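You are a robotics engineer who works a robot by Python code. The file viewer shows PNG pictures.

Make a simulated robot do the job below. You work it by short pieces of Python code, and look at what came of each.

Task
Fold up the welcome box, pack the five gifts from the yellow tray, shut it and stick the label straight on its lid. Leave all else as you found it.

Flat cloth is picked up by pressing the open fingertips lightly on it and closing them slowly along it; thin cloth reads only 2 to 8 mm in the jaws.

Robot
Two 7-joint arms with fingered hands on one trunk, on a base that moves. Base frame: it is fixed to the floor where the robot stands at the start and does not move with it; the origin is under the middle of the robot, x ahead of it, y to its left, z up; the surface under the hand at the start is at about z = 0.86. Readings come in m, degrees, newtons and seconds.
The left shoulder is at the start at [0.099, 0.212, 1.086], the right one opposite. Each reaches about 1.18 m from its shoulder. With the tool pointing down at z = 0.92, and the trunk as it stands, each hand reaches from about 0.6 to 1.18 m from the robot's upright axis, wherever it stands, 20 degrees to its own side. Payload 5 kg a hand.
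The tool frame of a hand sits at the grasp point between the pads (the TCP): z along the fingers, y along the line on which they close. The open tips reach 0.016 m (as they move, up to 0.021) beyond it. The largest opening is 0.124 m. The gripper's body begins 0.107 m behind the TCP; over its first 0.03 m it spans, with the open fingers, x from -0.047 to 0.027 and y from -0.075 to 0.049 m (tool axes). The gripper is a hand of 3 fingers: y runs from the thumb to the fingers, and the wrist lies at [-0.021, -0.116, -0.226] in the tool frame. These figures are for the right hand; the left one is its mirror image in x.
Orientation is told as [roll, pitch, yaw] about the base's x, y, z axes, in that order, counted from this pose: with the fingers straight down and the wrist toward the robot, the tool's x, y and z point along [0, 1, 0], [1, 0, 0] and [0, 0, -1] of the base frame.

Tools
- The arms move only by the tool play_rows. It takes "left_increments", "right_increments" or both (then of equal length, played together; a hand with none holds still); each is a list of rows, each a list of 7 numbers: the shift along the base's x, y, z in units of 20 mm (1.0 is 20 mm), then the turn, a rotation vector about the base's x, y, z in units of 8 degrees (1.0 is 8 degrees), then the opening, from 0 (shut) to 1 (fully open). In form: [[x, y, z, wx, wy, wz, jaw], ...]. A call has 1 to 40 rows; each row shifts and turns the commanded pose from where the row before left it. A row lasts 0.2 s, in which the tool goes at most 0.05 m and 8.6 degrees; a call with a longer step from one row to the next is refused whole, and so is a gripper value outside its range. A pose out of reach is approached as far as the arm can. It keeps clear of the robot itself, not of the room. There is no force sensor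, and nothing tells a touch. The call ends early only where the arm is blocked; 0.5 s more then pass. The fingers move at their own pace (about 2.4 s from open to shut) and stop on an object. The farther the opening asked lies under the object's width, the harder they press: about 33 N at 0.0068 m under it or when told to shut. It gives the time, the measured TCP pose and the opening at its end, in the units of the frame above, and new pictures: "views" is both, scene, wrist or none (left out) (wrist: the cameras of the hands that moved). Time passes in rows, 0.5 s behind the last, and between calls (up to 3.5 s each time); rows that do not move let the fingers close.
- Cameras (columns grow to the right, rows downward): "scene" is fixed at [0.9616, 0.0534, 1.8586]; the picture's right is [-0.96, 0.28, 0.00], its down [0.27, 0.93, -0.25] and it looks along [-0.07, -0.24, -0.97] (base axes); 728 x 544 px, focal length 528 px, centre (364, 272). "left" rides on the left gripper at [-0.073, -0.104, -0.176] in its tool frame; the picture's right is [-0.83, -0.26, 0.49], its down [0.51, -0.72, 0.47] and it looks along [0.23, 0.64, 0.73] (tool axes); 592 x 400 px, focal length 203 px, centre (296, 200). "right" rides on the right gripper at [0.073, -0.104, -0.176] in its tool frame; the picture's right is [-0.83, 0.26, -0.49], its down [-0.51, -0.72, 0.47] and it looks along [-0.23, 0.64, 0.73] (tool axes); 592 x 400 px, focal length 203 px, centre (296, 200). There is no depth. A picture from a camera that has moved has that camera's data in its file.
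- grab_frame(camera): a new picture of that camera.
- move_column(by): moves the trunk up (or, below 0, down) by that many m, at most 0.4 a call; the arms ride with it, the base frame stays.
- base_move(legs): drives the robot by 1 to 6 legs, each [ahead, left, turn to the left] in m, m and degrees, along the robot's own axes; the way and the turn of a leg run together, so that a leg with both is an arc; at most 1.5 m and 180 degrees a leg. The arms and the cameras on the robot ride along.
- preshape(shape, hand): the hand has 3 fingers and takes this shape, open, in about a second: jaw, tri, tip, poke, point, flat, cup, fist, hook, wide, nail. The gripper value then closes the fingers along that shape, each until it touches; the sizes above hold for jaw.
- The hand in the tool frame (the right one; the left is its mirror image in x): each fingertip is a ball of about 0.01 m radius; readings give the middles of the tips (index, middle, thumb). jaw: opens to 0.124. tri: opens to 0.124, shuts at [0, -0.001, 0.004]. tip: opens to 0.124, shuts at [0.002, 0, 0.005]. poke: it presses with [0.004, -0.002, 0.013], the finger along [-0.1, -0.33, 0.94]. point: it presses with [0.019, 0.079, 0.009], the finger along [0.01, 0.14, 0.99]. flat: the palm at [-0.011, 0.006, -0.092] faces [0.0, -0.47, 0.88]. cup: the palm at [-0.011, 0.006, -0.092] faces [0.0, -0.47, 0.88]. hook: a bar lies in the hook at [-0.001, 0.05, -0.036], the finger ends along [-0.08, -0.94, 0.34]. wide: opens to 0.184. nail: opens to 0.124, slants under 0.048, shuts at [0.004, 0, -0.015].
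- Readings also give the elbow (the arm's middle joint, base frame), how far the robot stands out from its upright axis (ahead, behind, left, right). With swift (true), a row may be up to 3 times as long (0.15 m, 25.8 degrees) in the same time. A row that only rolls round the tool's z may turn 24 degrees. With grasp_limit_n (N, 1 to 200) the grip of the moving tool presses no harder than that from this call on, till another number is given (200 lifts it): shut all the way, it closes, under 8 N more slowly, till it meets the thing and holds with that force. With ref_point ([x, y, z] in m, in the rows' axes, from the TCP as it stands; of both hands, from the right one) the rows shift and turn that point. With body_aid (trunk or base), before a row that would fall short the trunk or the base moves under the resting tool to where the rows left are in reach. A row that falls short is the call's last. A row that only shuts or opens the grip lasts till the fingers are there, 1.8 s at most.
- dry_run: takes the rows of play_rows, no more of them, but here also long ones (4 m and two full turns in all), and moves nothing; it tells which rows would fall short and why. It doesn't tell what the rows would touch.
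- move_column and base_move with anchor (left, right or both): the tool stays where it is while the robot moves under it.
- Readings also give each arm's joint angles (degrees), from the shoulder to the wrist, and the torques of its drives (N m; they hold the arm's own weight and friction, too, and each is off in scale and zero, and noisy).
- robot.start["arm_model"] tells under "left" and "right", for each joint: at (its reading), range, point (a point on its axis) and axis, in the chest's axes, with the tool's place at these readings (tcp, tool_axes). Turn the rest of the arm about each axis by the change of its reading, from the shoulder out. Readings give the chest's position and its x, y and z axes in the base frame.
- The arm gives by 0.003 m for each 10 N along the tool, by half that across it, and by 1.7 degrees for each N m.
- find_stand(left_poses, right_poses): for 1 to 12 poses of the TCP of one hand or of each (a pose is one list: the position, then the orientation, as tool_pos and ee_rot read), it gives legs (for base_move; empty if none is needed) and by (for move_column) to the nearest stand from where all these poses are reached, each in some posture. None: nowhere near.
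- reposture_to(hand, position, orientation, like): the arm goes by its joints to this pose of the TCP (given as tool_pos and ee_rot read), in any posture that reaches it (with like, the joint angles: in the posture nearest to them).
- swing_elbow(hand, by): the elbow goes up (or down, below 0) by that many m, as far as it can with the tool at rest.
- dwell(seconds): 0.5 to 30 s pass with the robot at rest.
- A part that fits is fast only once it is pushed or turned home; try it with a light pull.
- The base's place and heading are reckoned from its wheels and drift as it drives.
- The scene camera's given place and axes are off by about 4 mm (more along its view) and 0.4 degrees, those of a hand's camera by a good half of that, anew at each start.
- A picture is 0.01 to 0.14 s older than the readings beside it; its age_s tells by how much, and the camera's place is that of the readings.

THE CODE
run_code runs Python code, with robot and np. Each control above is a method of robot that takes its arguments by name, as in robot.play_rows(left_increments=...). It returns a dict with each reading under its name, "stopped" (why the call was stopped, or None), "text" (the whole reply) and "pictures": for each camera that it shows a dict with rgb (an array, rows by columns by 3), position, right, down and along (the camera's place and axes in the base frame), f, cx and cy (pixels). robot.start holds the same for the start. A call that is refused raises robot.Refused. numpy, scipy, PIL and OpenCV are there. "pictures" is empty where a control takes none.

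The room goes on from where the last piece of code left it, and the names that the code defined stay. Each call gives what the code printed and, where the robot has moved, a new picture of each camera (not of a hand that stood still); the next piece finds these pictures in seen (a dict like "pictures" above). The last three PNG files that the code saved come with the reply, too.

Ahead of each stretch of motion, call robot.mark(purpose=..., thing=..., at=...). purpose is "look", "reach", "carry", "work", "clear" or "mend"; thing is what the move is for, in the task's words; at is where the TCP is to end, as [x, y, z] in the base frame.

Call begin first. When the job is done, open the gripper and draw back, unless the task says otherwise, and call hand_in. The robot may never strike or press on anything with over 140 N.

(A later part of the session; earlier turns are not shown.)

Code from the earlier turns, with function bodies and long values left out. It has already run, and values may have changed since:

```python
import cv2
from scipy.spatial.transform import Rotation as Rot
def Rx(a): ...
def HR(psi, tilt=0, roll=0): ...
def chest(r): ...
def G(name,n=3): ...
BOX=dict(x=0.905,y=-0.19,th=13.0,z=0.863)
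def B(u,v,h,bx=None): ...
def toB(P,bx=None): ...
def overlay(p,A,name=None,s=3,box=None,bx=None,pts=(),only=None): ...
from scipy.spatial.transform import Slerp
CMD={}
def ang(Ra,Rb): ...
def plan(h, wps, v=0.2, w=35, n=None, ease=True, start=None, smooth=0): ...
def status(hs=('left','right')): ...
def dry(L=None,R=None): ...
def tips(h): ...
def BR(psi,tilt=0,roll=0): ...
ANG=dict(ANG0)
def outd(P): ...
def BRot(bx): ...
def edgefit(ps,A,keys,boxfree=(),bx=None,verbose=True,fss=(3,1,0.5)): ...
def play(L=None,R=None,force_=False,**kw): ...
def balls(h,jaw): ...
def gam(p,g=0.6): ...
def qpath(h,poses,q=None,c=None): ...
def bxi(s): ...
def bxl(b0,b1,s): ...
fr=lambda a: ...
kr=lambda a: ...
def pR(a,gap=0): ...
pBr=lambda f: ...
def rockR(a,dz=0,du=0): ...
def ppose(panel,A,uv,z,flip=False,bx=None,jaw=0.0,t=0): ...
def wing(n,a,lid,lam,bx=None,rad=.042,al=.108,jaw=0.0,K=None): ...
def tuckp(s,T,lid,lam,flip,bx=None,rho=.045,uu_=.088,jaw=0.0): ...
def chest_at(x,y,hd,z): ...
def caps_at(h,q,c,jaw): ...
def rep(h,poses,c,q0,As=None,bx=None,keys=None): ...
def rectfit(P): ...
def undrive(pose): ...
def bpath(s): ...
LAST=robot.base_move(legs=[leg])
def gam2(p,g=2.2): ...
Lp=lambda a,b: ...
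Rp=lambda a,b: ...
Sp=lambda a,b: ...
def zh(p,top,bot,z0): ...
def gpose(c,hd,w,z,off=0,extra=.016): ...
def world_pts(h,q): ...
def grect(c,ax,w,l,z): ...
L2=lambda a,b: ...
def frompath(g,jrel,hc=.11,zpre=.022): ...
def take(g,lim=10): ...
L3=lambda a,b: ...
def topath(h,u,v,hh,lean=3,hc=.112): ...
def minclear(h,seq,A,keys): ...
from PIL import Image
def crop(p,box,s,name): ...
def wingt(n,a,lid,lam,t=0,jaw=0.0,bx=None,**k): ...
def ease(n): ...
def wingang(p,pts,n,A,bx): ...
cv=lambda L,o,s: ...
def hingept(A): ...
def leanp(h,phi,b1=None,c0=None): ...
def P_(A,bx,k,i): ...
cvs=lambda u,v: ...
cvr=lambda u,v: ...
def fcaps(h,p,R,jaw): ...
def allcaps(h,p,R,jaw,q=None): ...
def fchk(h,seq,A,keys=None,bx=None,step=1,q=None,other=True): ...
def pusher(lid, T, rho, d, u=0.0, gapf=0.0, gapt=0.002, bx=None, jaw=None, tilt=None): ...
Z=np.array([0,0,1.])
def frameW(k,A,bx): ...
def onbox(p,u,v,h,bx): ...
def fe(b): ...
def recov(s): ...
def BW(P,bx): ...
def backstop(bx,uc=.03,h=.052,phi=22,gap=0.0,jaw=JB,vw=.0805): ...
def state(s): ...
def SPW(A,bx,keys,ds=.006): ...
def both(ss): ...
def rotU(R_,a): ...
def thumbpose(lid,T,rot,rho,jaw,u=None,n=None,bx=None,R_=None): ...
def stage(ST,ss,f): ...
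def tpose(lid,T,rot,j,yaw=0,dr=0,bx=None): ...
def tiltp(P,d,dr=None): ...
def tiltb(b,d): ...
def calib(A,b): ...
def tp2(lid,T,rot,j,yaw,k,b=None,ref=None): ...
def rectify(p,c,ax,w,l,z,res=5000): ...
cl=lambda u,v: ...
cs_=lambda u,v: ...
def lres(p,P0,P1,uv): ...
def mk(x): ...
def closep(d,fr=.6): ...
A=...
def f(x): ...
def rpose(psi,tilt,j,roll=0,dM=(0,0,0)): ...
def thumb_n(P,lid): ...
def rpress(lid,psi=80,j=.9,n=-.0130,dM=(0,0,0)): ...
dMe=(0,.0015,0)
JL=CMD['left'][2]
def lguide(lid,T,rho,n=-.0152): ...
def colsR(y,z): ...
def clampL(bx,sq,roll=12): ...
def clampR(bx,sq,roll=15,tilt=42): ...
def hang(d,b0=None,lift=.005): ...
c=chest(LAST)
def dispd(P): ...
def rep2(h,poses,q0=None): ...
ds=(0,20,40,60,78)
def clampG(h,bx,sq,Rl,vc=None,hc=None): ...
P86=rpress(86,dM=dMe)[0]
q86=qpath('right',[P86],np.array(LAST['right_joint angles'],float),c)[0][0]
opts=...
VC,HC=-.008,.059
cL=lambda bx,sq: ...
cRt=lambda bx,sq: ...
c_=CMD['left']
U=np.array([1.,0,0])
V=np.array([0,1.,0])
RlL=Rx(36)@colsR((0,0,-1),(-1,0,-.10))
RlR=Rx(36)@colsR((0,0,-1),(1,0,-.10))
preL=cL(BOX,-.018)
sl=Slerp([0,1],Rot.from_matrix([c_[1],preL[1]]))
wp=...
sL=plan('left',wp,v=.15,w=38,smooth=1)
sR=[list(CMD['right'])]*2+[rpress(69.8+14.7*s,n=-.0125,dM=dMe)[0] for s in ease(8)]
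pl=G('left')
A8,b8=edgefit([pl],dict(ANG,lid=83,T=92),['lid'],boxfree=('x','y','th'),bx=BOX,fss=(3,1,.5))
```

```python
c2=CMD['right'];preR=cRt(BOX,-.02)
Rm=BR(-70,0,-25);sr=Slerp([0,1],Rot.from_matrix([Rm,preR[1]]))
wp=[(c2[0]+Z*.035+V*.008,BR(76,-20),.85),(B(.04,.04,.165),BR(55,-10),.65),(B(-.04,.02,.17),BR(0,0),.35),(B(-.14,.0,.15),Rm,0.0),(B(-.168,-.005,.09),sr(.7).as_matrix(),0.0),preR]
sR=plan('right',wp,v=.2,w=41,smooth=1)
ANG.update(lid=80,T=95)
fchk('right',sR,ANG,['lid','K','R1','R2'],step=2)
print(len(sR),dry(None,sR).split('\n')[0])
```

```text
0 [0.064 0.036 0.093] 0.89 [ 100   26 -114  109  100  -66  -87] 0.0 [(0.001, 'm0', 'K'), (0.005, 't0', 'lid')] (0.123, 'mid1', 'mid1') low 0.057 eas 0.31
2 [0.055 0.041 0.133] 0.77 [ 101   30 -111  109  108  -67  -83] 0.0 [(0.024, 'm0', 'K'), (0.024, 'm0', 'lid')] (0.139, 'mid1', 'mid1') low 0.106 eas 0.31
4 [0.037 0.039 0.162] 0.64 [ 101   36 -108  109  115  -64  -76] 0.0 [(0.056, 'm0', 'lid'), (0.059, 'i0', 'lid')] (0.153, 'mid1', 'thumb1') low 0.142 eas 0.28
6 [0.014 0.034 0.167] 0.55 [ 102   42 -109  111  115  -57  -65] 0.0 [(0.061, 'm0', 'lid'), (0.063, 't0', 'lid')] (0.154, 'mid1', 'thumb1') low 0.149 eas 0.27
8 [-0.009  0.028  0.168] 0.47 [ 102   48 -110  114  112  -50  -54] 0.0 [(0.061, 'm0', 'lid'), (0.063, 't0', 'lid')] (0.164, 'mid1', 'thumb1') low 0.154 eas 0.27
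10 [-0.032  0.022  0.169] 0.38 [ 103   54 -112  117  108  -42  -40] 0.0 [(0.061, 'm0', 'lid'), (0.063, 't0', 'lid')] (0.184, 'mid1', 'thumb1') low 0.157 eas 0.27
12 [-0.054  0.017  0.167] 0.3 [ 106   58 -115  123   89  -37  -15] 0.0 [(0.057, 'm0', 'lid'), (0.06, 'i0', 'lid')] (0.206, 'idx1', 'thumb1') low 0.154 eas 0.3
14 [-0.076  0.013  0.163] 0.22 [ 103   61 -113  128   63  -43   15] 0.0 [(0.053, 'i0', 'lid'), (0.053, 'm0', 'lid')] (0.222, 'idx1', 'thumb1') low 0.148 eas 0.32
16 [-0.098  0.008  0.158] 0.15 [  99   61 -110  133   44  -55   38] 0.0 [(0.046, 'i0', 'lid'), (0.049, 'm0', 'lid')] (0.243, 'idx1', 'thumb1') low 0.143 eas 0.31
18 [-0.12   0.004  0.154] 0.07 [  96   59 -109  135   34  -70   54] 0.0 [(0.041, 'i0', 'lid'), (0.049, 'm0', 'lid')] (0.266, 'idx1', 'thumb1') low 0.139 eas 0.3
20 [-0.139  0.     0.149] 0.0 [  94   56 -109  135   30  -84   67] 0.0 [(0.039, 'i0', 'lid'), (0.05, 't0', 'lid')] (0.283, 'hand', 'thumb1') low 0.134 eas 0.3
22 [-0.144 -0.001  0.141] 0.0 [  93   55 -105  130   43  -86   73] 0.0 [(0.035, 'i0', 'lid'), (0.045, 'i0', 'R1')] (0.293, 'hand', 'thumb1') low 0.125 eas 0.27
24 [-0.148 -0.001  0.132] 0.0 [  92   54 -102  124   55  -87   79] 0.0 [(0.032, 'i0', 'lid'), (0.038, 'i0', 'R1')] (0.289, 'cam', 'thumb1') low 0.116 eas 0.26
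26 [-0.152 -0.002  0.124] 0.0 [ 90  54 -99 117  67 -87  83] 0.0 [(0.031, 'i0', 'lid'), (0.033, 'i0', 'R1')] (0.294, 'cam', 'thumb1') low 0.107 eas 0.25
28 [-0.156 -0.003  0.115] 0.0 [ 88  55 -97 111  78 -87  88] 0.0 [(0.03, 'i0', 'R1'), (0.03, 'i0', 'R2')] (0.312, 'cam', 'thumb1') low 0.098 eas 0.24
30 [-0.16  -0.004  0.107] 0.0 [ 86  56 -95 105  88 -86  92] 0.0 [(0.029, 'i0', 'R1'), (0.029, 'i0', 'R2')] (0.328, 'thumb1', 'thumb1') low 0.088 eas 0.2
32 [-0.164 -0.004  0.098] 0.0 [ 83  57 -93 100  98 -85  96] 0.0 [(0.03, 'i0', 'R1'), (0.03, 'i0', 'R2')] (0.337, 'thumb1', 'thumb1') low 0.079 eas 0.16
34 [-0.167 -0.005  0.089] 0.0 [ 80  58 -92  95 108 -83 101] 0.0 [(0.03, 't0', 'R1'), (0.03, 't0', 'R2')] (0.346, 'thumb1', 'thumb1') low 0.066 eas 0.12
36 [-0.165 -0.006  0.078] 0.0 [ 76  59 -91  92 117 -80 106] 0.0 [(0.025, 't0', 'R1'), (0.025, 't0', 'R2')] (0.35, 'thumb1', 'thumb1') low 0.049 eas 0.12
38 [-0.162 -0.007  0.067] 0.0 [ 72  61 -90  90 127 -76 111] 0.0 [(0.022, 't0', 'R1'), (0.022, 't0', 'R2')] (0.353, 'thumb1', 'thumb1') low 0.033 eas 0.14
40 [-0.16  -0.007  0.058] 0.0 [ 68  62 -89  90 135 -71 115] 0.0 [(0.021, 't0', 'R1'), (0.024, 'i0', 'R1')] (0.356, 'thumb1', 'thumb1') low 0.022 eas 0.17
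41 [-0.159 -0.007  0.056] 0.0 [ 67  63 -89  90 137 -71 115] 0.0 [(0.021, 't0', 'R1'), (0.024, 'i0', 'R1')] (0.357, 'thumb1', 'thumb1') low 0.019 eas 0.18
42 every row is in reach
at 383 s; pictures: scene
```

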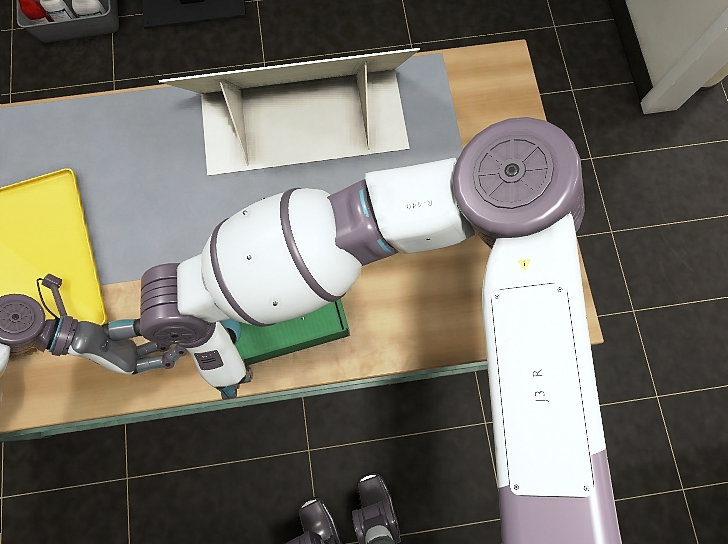

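```python
import inspect
ps=G('scene');pl=G('left');pr=G('right')
Image.fromarray(cv2.resize(ps['rgb'],None,fx=2,fy=2,interpolation=cv2.INTER_CUBIC)).save('s.png')
Image.fromarray(cv2.resize(pl['rgb'],None,fx=2,fy=2,interpolation=cv2.INTER_CUBIC)).save('l.png')
Image.fromarray(cv2.resize(pr['rgb'],None,fx=2,fy=2,interpolation=cv2.INTER_CUBIC)).save('r.png')
status()
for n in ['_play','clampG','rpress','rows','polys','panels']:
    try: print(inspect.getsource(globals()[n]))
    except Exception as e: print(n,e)
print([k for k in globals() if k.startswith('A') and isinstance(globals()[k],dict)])
for i in range(0,42,4): print(i,sR[i][0].round(3),sR[i][1][:,2].round(2),round(sR[i][2],2))
```

```text
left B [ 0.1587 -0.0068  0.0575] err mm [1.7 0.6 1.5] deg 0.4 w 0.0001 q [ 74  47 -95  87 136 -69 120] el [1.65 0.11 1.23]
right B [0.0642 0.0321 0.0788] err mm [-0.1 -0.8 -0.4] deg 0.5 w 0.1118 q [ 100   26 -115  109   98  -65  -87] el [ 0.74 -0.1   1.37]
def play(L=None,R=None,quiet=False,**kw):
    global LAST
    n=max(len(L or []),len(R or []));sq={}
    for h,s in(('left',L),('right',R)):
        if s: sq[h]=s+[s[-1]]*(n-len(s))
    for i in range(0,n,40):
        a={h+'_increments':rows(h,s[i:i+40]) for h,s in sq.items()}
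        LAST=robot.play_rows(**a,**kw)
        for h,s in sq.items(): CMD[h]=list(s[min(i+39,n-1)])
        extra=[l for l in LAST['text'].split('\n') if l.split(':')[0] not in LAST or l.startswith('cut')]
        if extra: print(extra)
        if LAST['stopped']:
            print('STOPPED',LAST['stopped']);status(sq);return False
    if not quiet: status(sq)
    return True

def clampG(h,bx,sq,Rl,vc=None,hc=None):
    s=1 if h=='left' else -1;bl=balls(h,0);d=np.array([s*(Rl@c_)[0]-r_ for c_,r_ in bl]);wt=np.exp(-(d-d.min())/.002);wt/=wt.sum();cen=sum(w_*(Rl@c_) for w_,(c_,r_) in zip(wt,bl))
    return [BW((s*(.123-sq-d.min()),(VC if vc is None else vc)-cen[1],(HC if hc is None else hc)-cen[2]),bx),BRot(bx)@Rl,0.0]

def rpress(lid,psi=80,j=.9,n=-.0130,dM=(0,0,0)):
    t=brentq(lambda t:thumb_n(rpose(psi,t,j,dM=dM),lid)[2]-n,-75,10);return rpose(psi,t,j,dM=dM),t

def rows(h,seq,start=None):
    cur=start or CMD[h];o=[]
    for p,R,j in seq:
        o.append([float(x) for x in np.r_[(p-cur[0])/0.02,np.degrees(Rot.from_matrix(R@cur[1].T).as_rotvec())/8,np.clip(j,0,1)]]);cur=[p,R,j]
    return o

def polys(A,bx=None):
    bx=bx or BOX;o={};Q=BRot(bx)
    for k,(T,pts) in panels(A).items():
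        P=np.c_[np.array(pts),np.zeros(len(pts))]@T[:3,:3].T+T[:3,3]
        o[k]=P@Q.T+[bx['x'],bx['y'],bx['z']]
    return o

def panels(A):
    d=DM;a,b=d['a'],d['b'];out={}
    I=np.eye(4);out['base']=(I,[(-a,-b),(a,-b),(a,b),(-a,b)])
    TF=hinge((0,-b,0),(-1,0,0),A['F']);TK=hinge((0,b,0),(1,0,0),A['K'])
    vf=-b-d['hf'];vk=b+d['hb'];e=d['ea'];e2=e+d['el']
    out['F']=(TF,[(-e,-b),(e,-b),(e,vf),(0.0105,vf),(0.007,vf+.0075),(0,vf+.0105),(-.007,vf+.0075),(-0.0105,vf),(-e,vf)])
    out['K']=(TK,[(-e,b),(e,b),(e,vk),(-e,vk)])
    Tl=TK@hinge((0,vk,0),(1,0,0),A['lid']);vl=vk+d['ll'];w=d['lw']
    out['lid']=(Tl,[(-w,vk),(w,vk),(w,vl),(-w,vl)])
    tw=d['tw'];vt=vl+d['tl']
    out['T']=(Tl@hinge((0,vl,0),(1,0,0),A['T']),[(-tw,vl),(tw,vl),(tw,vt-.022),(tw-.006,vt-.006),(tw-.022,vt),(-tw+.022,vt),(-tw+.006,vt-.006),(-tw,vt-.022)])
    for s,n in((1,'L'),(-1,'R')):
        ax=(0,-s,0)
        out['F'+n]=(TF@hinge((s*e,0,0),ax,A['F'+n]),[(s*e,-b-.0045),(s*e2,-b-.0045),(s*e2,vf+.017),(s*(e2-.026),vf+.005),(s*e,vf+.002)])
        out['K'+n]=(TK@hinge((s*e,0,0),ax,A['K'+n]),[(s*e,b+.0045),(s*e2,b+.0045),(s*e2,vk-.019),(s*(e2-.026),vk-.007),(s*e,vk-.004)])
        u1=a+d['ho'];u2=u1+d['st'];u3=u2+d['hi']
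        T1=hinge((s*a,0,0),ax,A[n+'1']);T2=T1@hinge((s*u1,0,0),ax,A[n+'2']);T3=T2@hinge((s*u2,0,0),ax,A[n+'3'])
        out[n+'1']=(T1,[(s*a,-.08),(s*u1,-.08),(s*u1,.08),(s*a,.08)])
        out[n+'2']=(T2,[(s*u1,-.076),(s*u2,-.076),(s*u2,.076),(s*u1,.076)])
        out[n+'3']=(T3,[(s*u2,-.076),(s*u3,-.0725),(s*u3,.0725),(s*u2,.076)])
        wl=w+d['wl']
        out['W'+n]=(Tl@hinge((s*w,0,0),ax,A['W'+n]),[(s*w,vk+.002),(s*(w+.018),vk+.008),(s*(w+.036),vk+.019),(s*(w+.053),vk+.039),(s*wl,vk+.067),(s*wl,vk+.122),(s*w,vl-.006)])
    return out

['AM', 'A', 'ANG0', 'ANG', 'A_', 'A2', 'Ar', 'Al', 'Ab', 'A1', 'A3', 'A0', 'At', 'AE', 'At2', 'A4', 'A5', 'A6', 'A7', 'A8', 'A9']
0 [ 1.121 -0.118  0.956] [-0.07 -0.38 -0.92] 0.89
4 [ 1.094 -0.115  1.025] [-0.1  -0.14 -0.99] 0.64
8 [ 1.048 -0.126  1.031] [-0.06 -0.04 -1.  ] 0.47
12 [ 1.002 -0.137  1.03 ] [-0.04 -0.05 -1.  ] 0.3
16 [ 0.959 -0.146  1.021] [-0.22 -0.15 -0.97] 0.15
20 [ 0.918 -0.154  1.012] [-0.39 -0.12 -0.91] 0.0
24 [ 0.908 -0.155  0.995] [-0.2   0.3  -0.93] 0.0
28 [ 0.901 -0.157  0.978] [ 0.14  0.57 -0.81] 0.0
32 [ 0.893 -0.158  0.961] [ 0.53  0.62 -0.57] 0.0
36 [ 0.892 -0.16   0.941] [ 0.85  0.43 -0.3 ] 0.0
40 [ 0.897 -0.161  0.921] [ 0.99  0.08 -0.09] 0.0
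at 383 s; pictures: s.png, l.png, r.png
```

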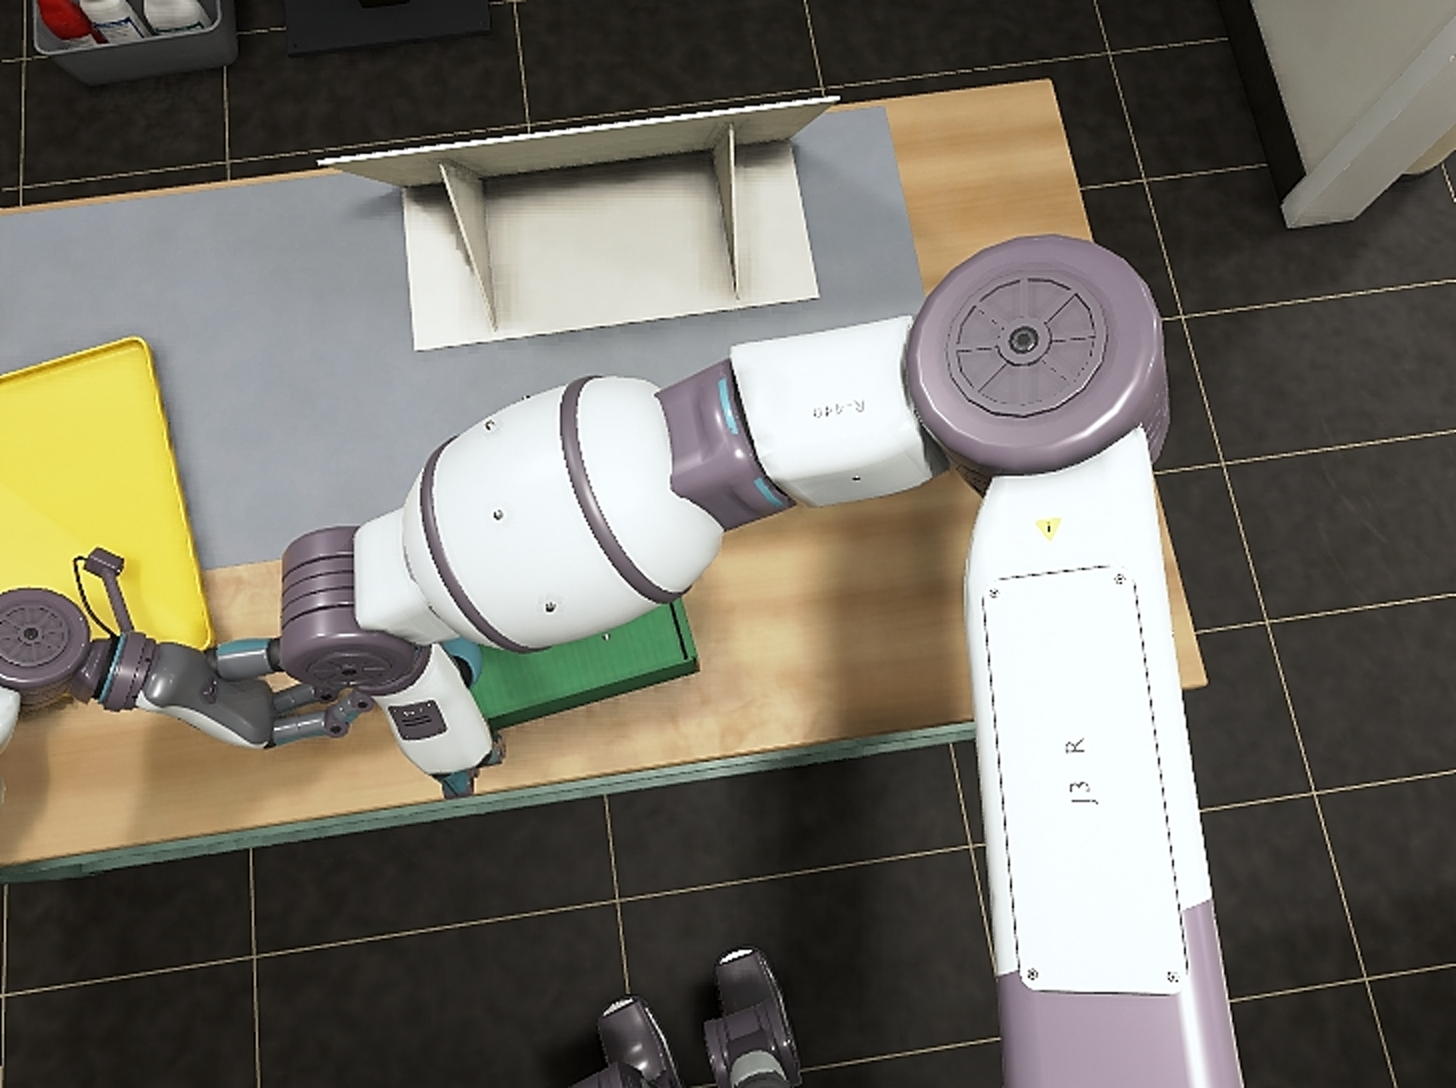

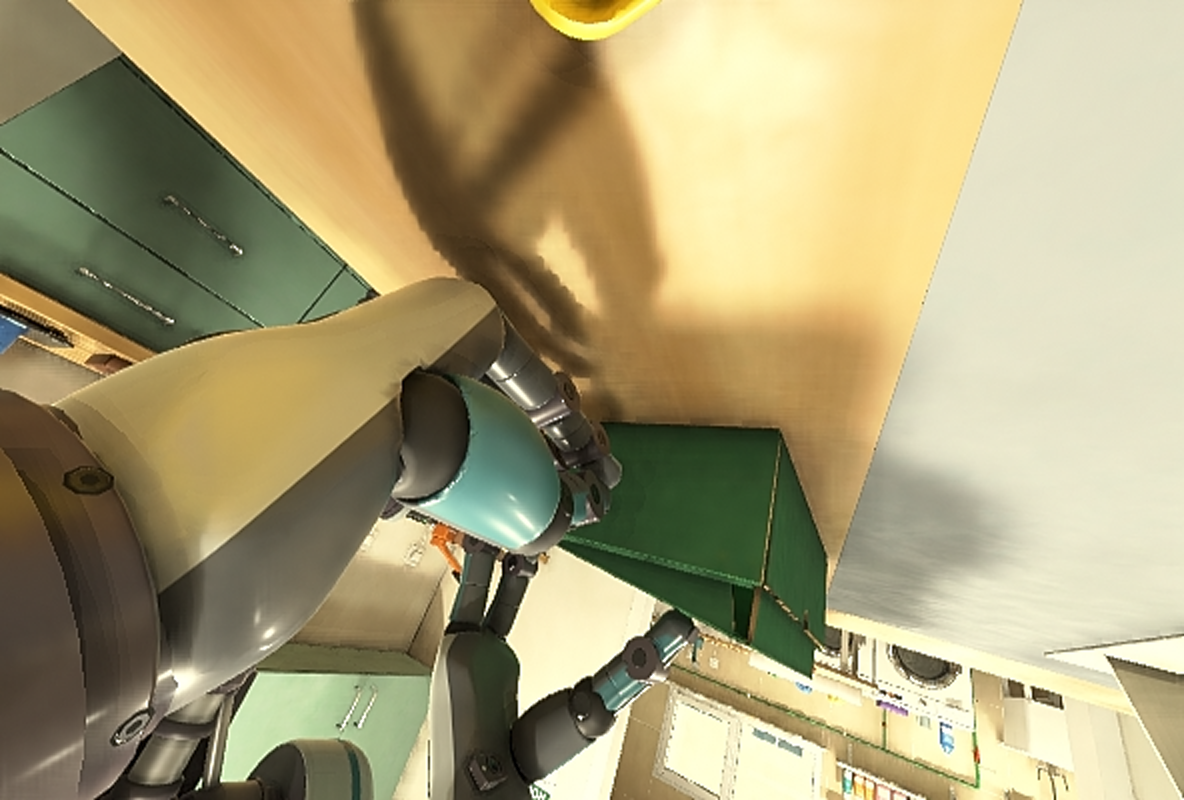

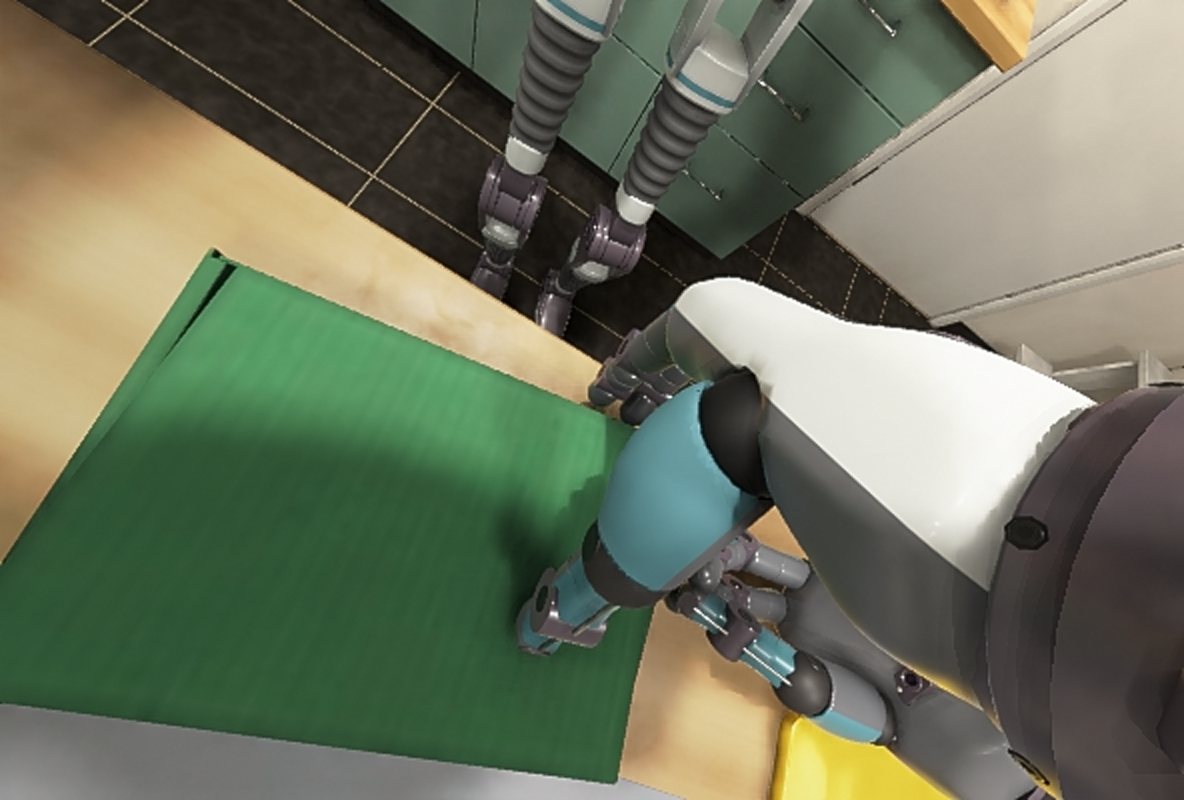

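```python
robot.mark(purpose='reach',thing='welcome box (right side wall)',at=[float(x) for x in sR[-1][0]])
play(R=sR[:4])
pl=G('left');pr=G('right')
Image.fromarray(cv2.resize(pl['rgb'],None,fx=2,fy=2,interpolation=cv2.INTER_CUBIC)).save('l.png')
print(A)
```

```text
right B [0.045  0.0413 0.1485] err mm [-1.5  1.2 -1.6] deg 0.5 w 0.0881 q [ 102   33 -110  109  113  -66  -79] el [ 0.68 -0.07  1.39]
{'F': np.float64(89.28276033444118), 'K': 90, 'FL': 90, 'FR': 90, 'KL': 90, 'KR': 90, 'L1': 90, 'L2': 90, 'L3': 90, 'R1': 90, 'R2': 90, 'R3': 90, 'lid': np.float64(72.9281603405714), 'WL': 90, 'WR': 90, 'T': np.float64(109.57224119815139)}
at 384 s; pictures: scene, right, l.png
```

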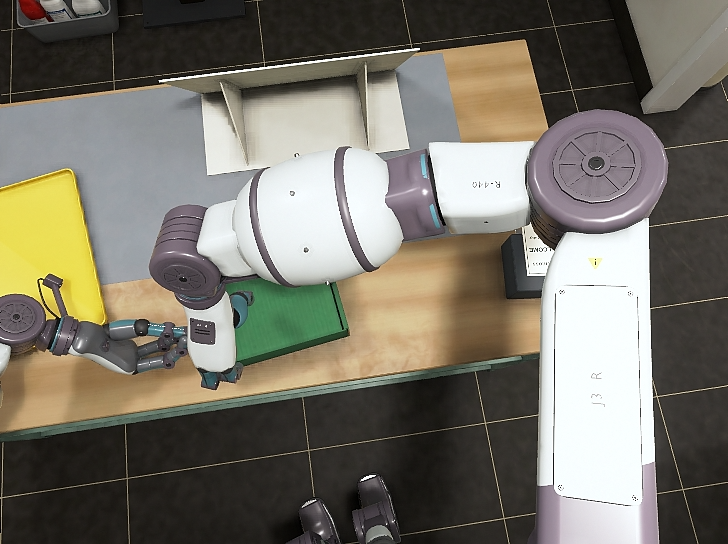

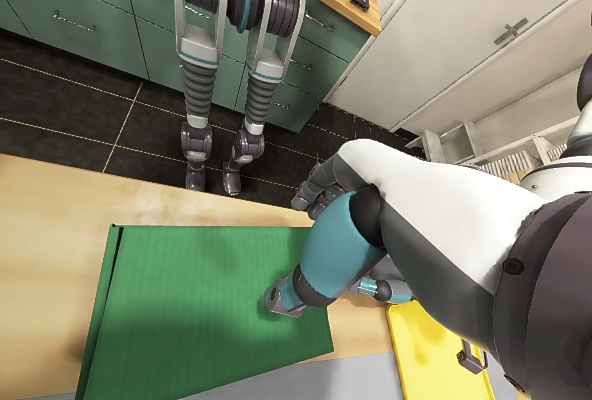

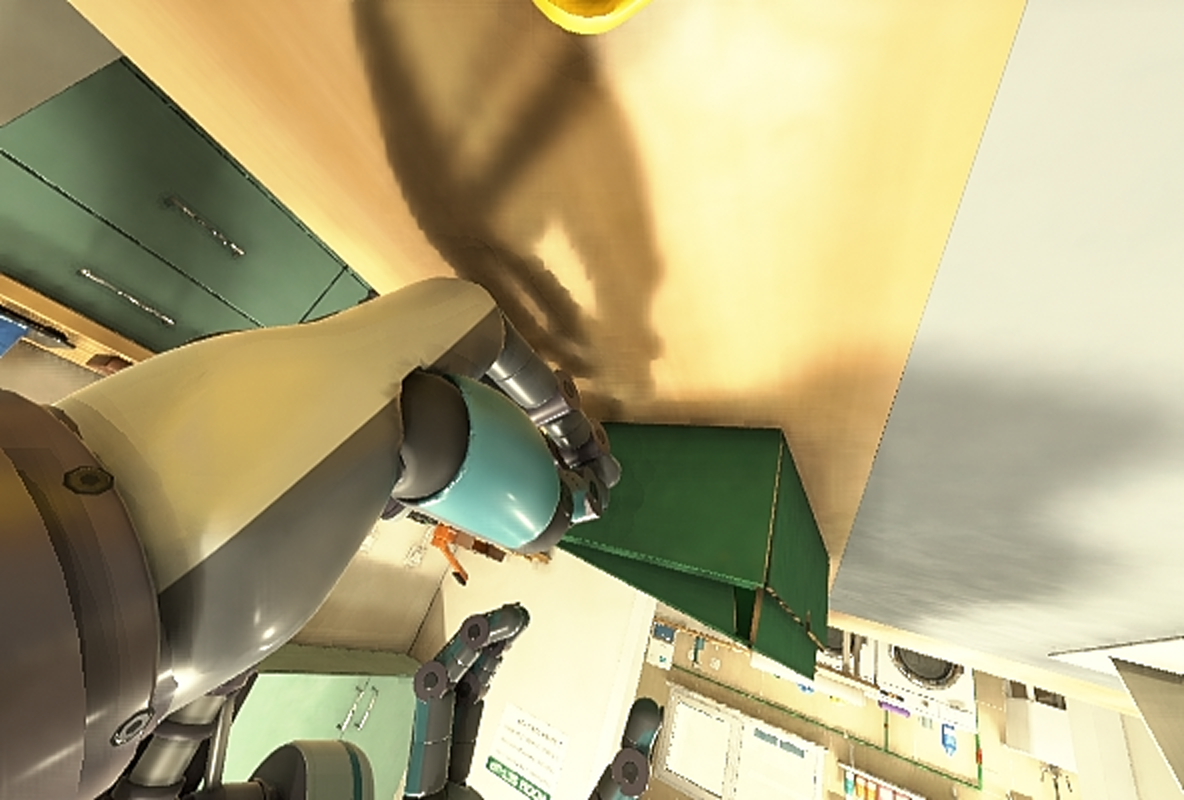

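```python
play(R=sR[4:])
ps=G('scene');pl=G('left');pr=G('right')
Aq=dict(A,lid=80,T=90)
Aq,bq=edgefit([ps],Aq,['lid'],('x','y','th'),BOX)
overlay(ps,Aq,'s.png',4,(150,200,450,420),bq)
Aq2,bq2=edgefit([pl],Aq,['lid'],('x','y','th'),bq)
Aq3,bq3=edgefit([pr],Aq,['lid'],('x','y','th'),bq)
overlay(pl,Aq,'l.png',2,None,bq);overlay(pr,Aq,'r.png',2,None,bq)
```

```text
right B [-0.1598 -0.0085  0.0556] err mm [-0.8 -1.1 -0.4] deg 0.3 w 0.0 q [ 71  63 -94  90 139 -69 114] el [0.49 0.11 1.26]
{'lid': 72.3} {'x': 1.0559, 'y': -0.1593, 'th': -0.5946, 'z': 0.863, 'rx': 0.0, 'ry': 0.0} inl 0.86
{'lid': 75.2} {'x': 1.0496, 'y': -0.1566, 'th': -1.0728, 'z': 0.863, 'rx': 0.0, 'ry': 0.0} inl 0.41
{'lid': 75.4} {'x': 1.0601, 'y': -0.1593, 'th': 0.0792, 'z': 0.863, 'rx': 0.0, 'ry': 0.0} inl 0.36
at 392 s; pictures: scene, right, s.png, l.png, r.png
```

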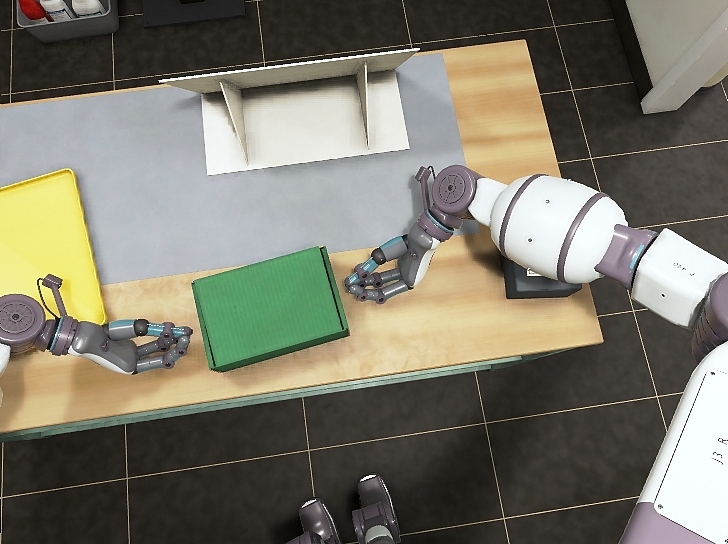

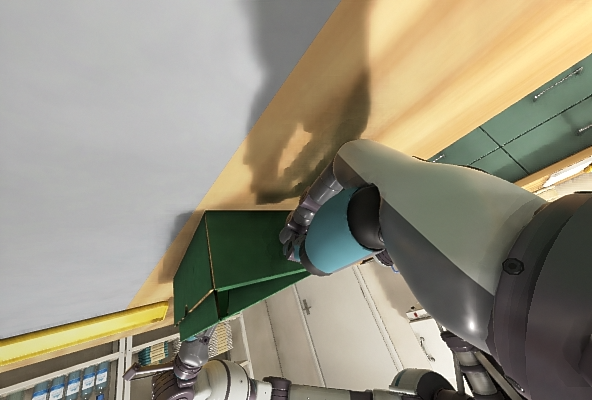

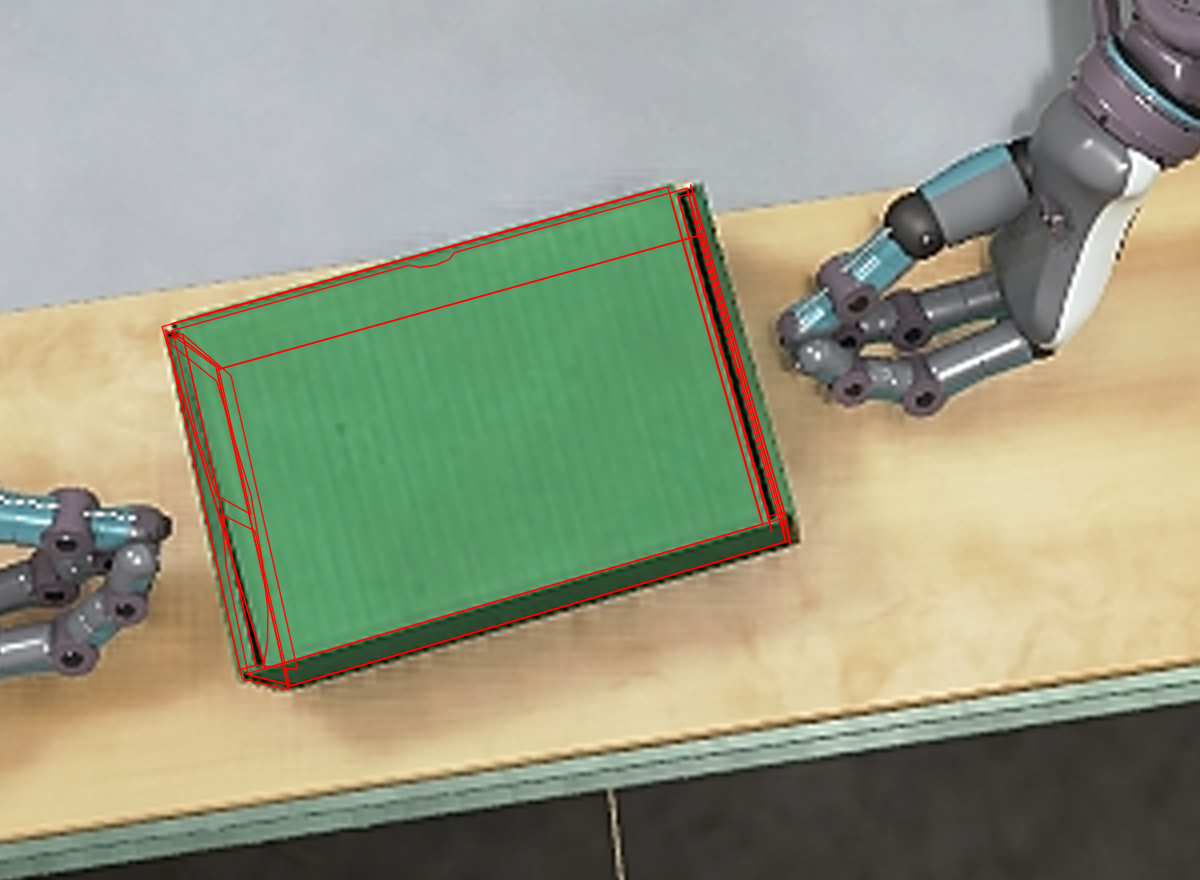

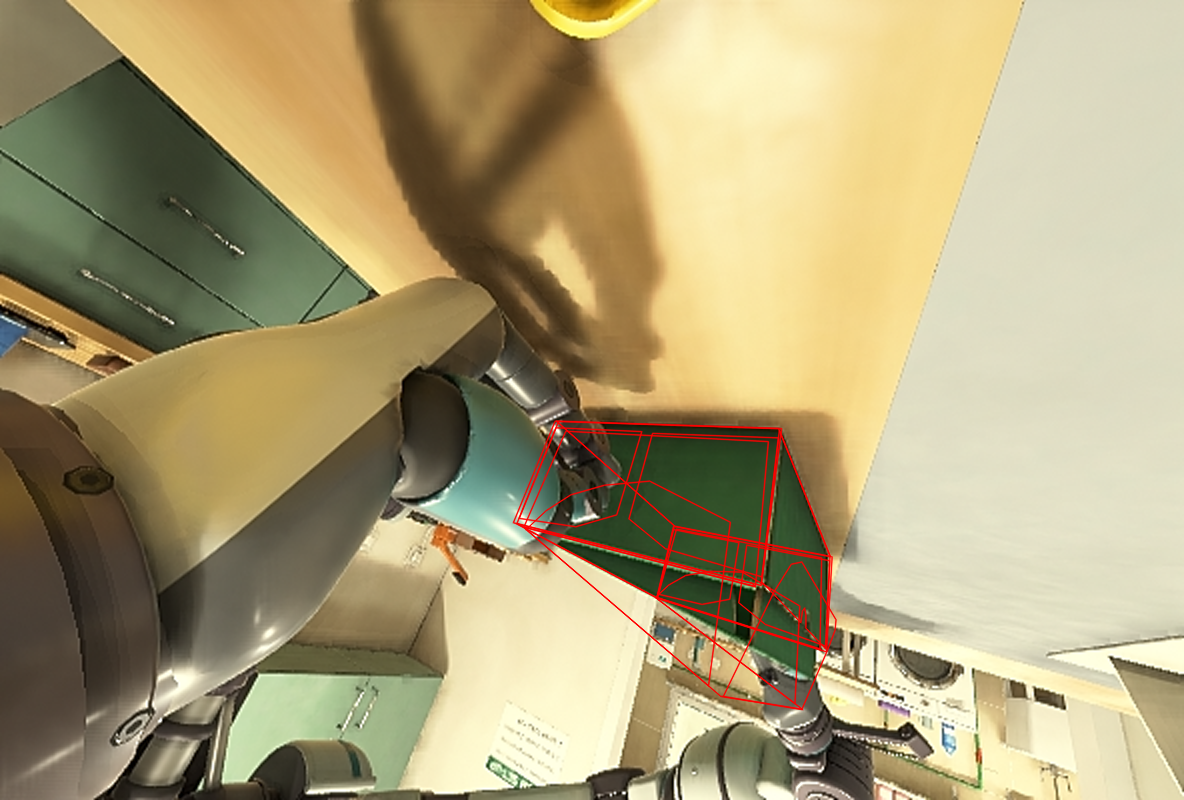

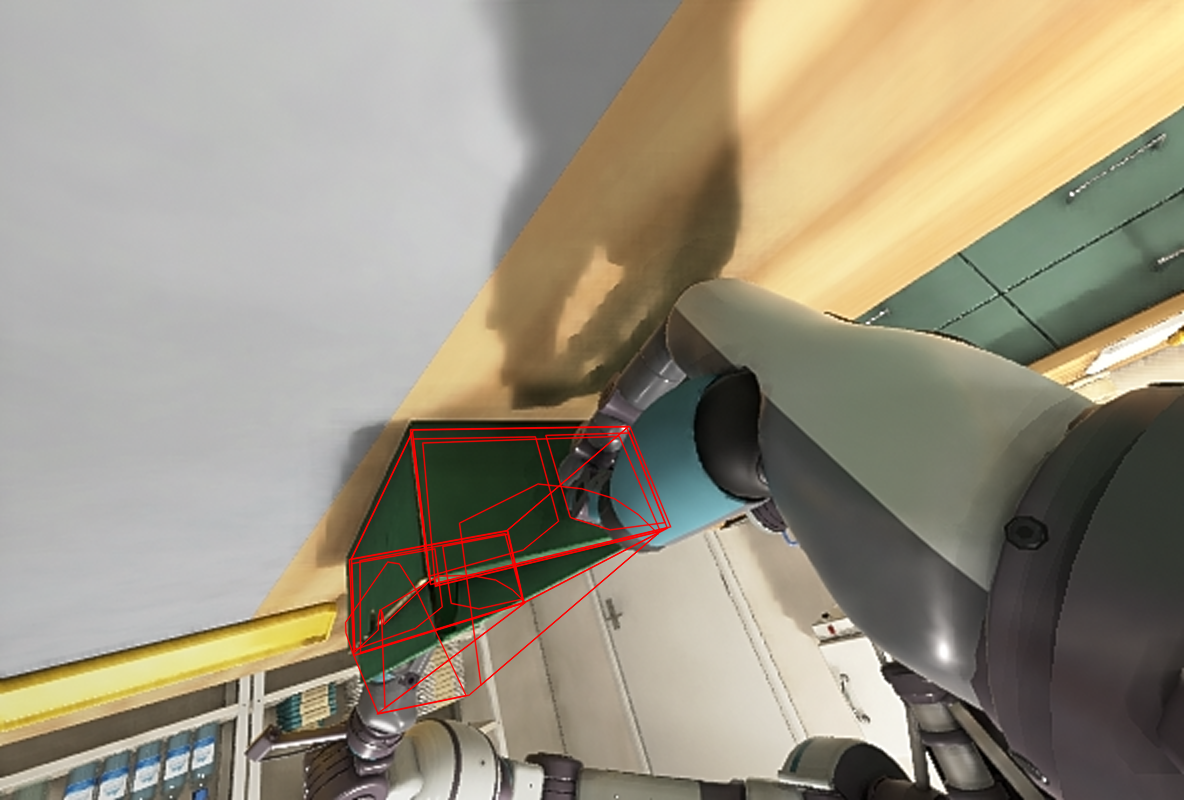

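```python
BOX=dict(x=1.0552,y=-0.1585,th=-0.4,z=0.863)
A=dict(A,lid=80,T=90)
c=chest(LAST) if not isinstance(c,tuple) else c
print(type(c))
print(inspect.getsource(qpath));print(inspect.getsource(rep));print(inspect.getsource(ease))
print([ (j['range']) for j in robot.start['arm_model']['left']['joints']] if 'joints' in robot.start['arm_model']['left'] else robot.start['arm_model']['left'])
```

```text
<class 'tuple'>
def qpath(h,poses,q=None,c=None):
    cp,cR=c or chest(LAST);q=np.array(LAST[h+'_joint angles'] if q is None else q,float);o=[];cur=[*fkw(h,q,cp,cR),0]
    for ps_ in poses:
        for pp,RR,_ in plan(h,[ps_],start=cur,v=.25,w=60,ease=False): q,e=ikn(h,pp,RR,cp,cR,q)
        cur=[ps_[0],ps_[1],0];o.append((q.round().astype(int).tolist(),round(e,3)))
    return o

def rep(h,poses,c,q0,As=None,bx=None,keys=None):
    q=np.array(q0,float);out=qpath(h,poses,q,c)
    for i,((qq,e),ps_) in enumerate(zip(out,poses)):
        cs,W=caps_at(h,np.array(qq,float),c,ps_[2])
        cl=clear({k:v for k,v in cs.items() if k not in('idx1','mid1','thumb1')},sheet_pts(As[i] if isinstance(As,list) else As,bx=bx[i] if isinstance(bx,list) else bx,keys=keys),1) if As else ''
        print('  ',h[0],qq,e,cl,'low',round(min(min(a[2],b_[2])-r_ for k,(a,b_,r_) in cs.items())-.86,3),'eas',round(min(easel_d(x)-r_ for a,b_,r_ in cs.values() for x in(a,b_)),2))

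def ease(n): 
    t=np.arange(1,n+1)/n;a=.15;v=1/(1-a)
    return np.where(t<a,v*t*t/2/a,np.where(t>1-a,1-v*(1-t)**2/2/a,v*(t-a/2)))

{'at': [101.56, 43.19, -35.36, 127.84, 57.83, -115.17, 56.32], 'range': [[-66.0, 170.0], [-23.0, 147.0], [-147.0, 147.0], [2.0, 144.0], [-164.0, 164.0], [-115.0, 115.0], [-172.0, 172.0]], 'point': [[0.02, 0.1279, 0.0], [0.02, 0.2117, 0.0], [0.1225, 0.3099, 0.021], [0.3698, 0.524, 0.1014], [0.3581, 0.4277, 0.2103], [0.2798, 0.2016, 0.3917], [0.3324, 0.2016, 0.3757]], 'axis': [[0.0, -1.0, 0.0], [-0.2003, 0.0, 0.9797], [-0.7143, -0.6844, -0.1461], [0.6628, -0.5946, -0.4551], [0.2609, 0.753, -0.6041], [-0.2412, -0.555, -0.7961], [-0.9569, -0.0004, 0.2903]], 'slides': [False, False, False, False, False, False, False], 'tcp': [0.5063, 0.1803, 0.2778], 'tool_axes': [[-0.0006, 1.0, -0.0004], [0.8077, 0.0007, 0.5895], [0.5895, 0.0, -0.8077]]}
at 392 s; pictures: none, as the robot has not moved
```

```python
c=chest(LAST)
SQ=.005
B1=dict(BOX,x=1.045,y=-0.178,th=0.0)   # where it is tilted
def mixb(a,b,t): return {k:a.get(k,0)+(b.get(k,0)-a.get(k,0))*t for k in ('x','y','z','th')}
inL=plan('left',[tuple(cL(BOX,SQ))],v=.04);inR=plan('right',[tuple(cRt(BOX,SQ))],v=.04)
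n=max(len(inL),len(inR));inL=plan('left',[tuple(cL(BOX,SQ))],n=n);inR=plan('right',[tuple(cRt(BOX,SQ))],n=n)
DT=70
es=ease(14)
bs=[hang(DT*t,mixb(BOX,B1,t),lift=.004*min(1,t*5)) for t in es]
tL=[cL(b,SQ) for b in bs];tR=[cRt(b,SQ) for b in bs]
print(n,dry(inL+tL,inR+tR))
for h,s in(('left',tL),('right',tR)): rep2(h,[s[0],s[4],s[8],s[-1]])
for b in bs[::3]+[bs[-1]]:
    P=[BW((u,v,h),b) for u in(-.123,.123) for v in(.08,) for h in(-.003,.083)]
    print(round(b['rx']),[np.round(p,3).tolist() for p in P[2:]],[round(float(outd(p)),3) for p in P])
```

```text
5 every row is in reach
left fingertips at the last pose, as now bent (base frame): [[1.176, -0.185, 0.968], [1.177, -0.162, 0.958], [1.178, -0.172, 0.97]]
right fingertips at the last pose, as now bent (base frame): [[0.914, -0.185, 0.966], [0.912, -0.164, 0.956], [0.913, -0.172, 0.97]]
l [74, 45, -95, 87, 135, -67, 121] 0.0 [(np.float64(0.025), 'idx1'), (np.float64(0.026), 'hand'), (np.float64(0.026), 'i0')] disp (np.float64(0.547), 't0')
l [75, 52, -94, 99, 123, -52, 115] 0.0 [(np.float64(0.051), 'hand'), (np.float64(0.052), 'idx1'), (np.float64(0.057), 'i0')] disp (np.float64(0.545), 't0')
l [73, 56, -94, 108, 109, -34, 110] 0.0 [(np.float64(0.06), 'hand'), (np.float64(0.063), 'mid1'), (np.float64(0.067), 'idx1')] disp (np.float64(0.542), 't0')
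l [69, 58, -95, 112, 91, -16, 107] 0.0 [(np.float64(0.057), 'hand'), (np.float64(0.058), 'mid1'), (np.float64(0.067), 'm0')] disp (np.float64(0.539), 't0')
r [71, 62, -94, 92, 138, -66, 115] 0.0 [(np.float64(0.025), 'idx1'), (np.float64(0.026), 'hand'), (np.float64(0.026), 'i0')] disp (np.float64(0.088), 'wrist')
r [71, 69, -92, 102, 129, -51, 108] 0.0 [(np.float64(0.051), 'hand'), (np.float64(0.052), 'idx1'), (np.float64(0.057), 'i0')] disp (np.float64(0.113), 'wrist')
r [68, 74, -91, 110, 121, -34, 96] 0.0 [(np.float64(0.061), 'hand'), (np.float64(0.063), 'mid1'), (np.float64(0.068), 'idx1')] disp (np.float64(0.119), 'wrist')
r [58, 76, -86, 113, 122, -15, 74] 0.0 [(np.float64(0.056), 'hand'), (np.float64(0.056), 'mid1'), (np.float64(0.067), 'm0')] disp (np.float64(0.078), 'wrist')
-1 [[1.179, -0.081, 0.86], [1.179, -0.079, 0.946]] [-0.083, -0.081, -0.048, -0.046]
-17 [[1.176, -0.102, 0.864], [1.176, -0.076, 0.946]] [-0.104, -0.079, -0.069, -0.044]
-35 [[1.173, -0.132, 0.864], [1.173, -0.082, 0.934]] [-0.134, -0.086, -0.099, -0.05]
-53 [[1.171, -0.165, 0.864], [1.171, -0.097, 0.916]] [-0.169, -0.101, -0.133, -0.065]
-69 [[1.168, -0.197, 0.864], [1.168, -0.117, 0.895]] [-0.201, -0.122, -0.165, -0.086]
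-70 [[1.168, -0.2, 0.864], [1.168, -0.119, 0.893]] [-0.204, -0.124, -0.168, -0.088]
at 392 s; pictures: scene
```

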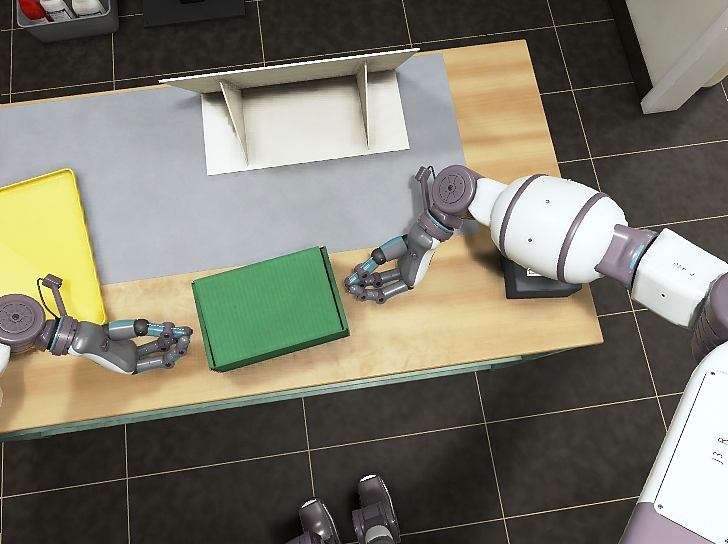

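```python
t0=(np.array(LAST['left_joint torques']) if 'left_joint torques' in LAST else None)
robot.mark(purpose='reach',thing='welcome box (both side walls)',at=[float(x) for x in inR[-1][0]])
play(inL,inR)
print(tips('left'),tips('right'))
ps=G('scene');crop(ps,(130,200,450,420),4,'s.png')
```

```text
left B [ 0.1417 -0.0058  0.0566] err mm [7.7 1.5 0.6] deg 0.2 w 0.0001 q [ 73  45 -95  86 135 -69 120] el [1.64 0.1  1.22]
right B [-0.1392 -0.0075  0.0566] err mm [-5.1 -0.   0.6] deg 0.4 w 0.0 q [ 71  62 -94  90 138 -67 116] el [0.49 0.1  1.26]
[[ 1.192  -0.1697  0.9091]
 [ 1.1947 -0.1522  0.9266]
 [ 1.1954 -0.1673  0.9226]] [[ 0.9198 -0.1683  0.91  ]
 [ 0.918  -0.1509  0.926 ]
 [ 0.9179 -0.1659  0.923 ]]
at 394 s; pictures: scene, right, left, s.png
```

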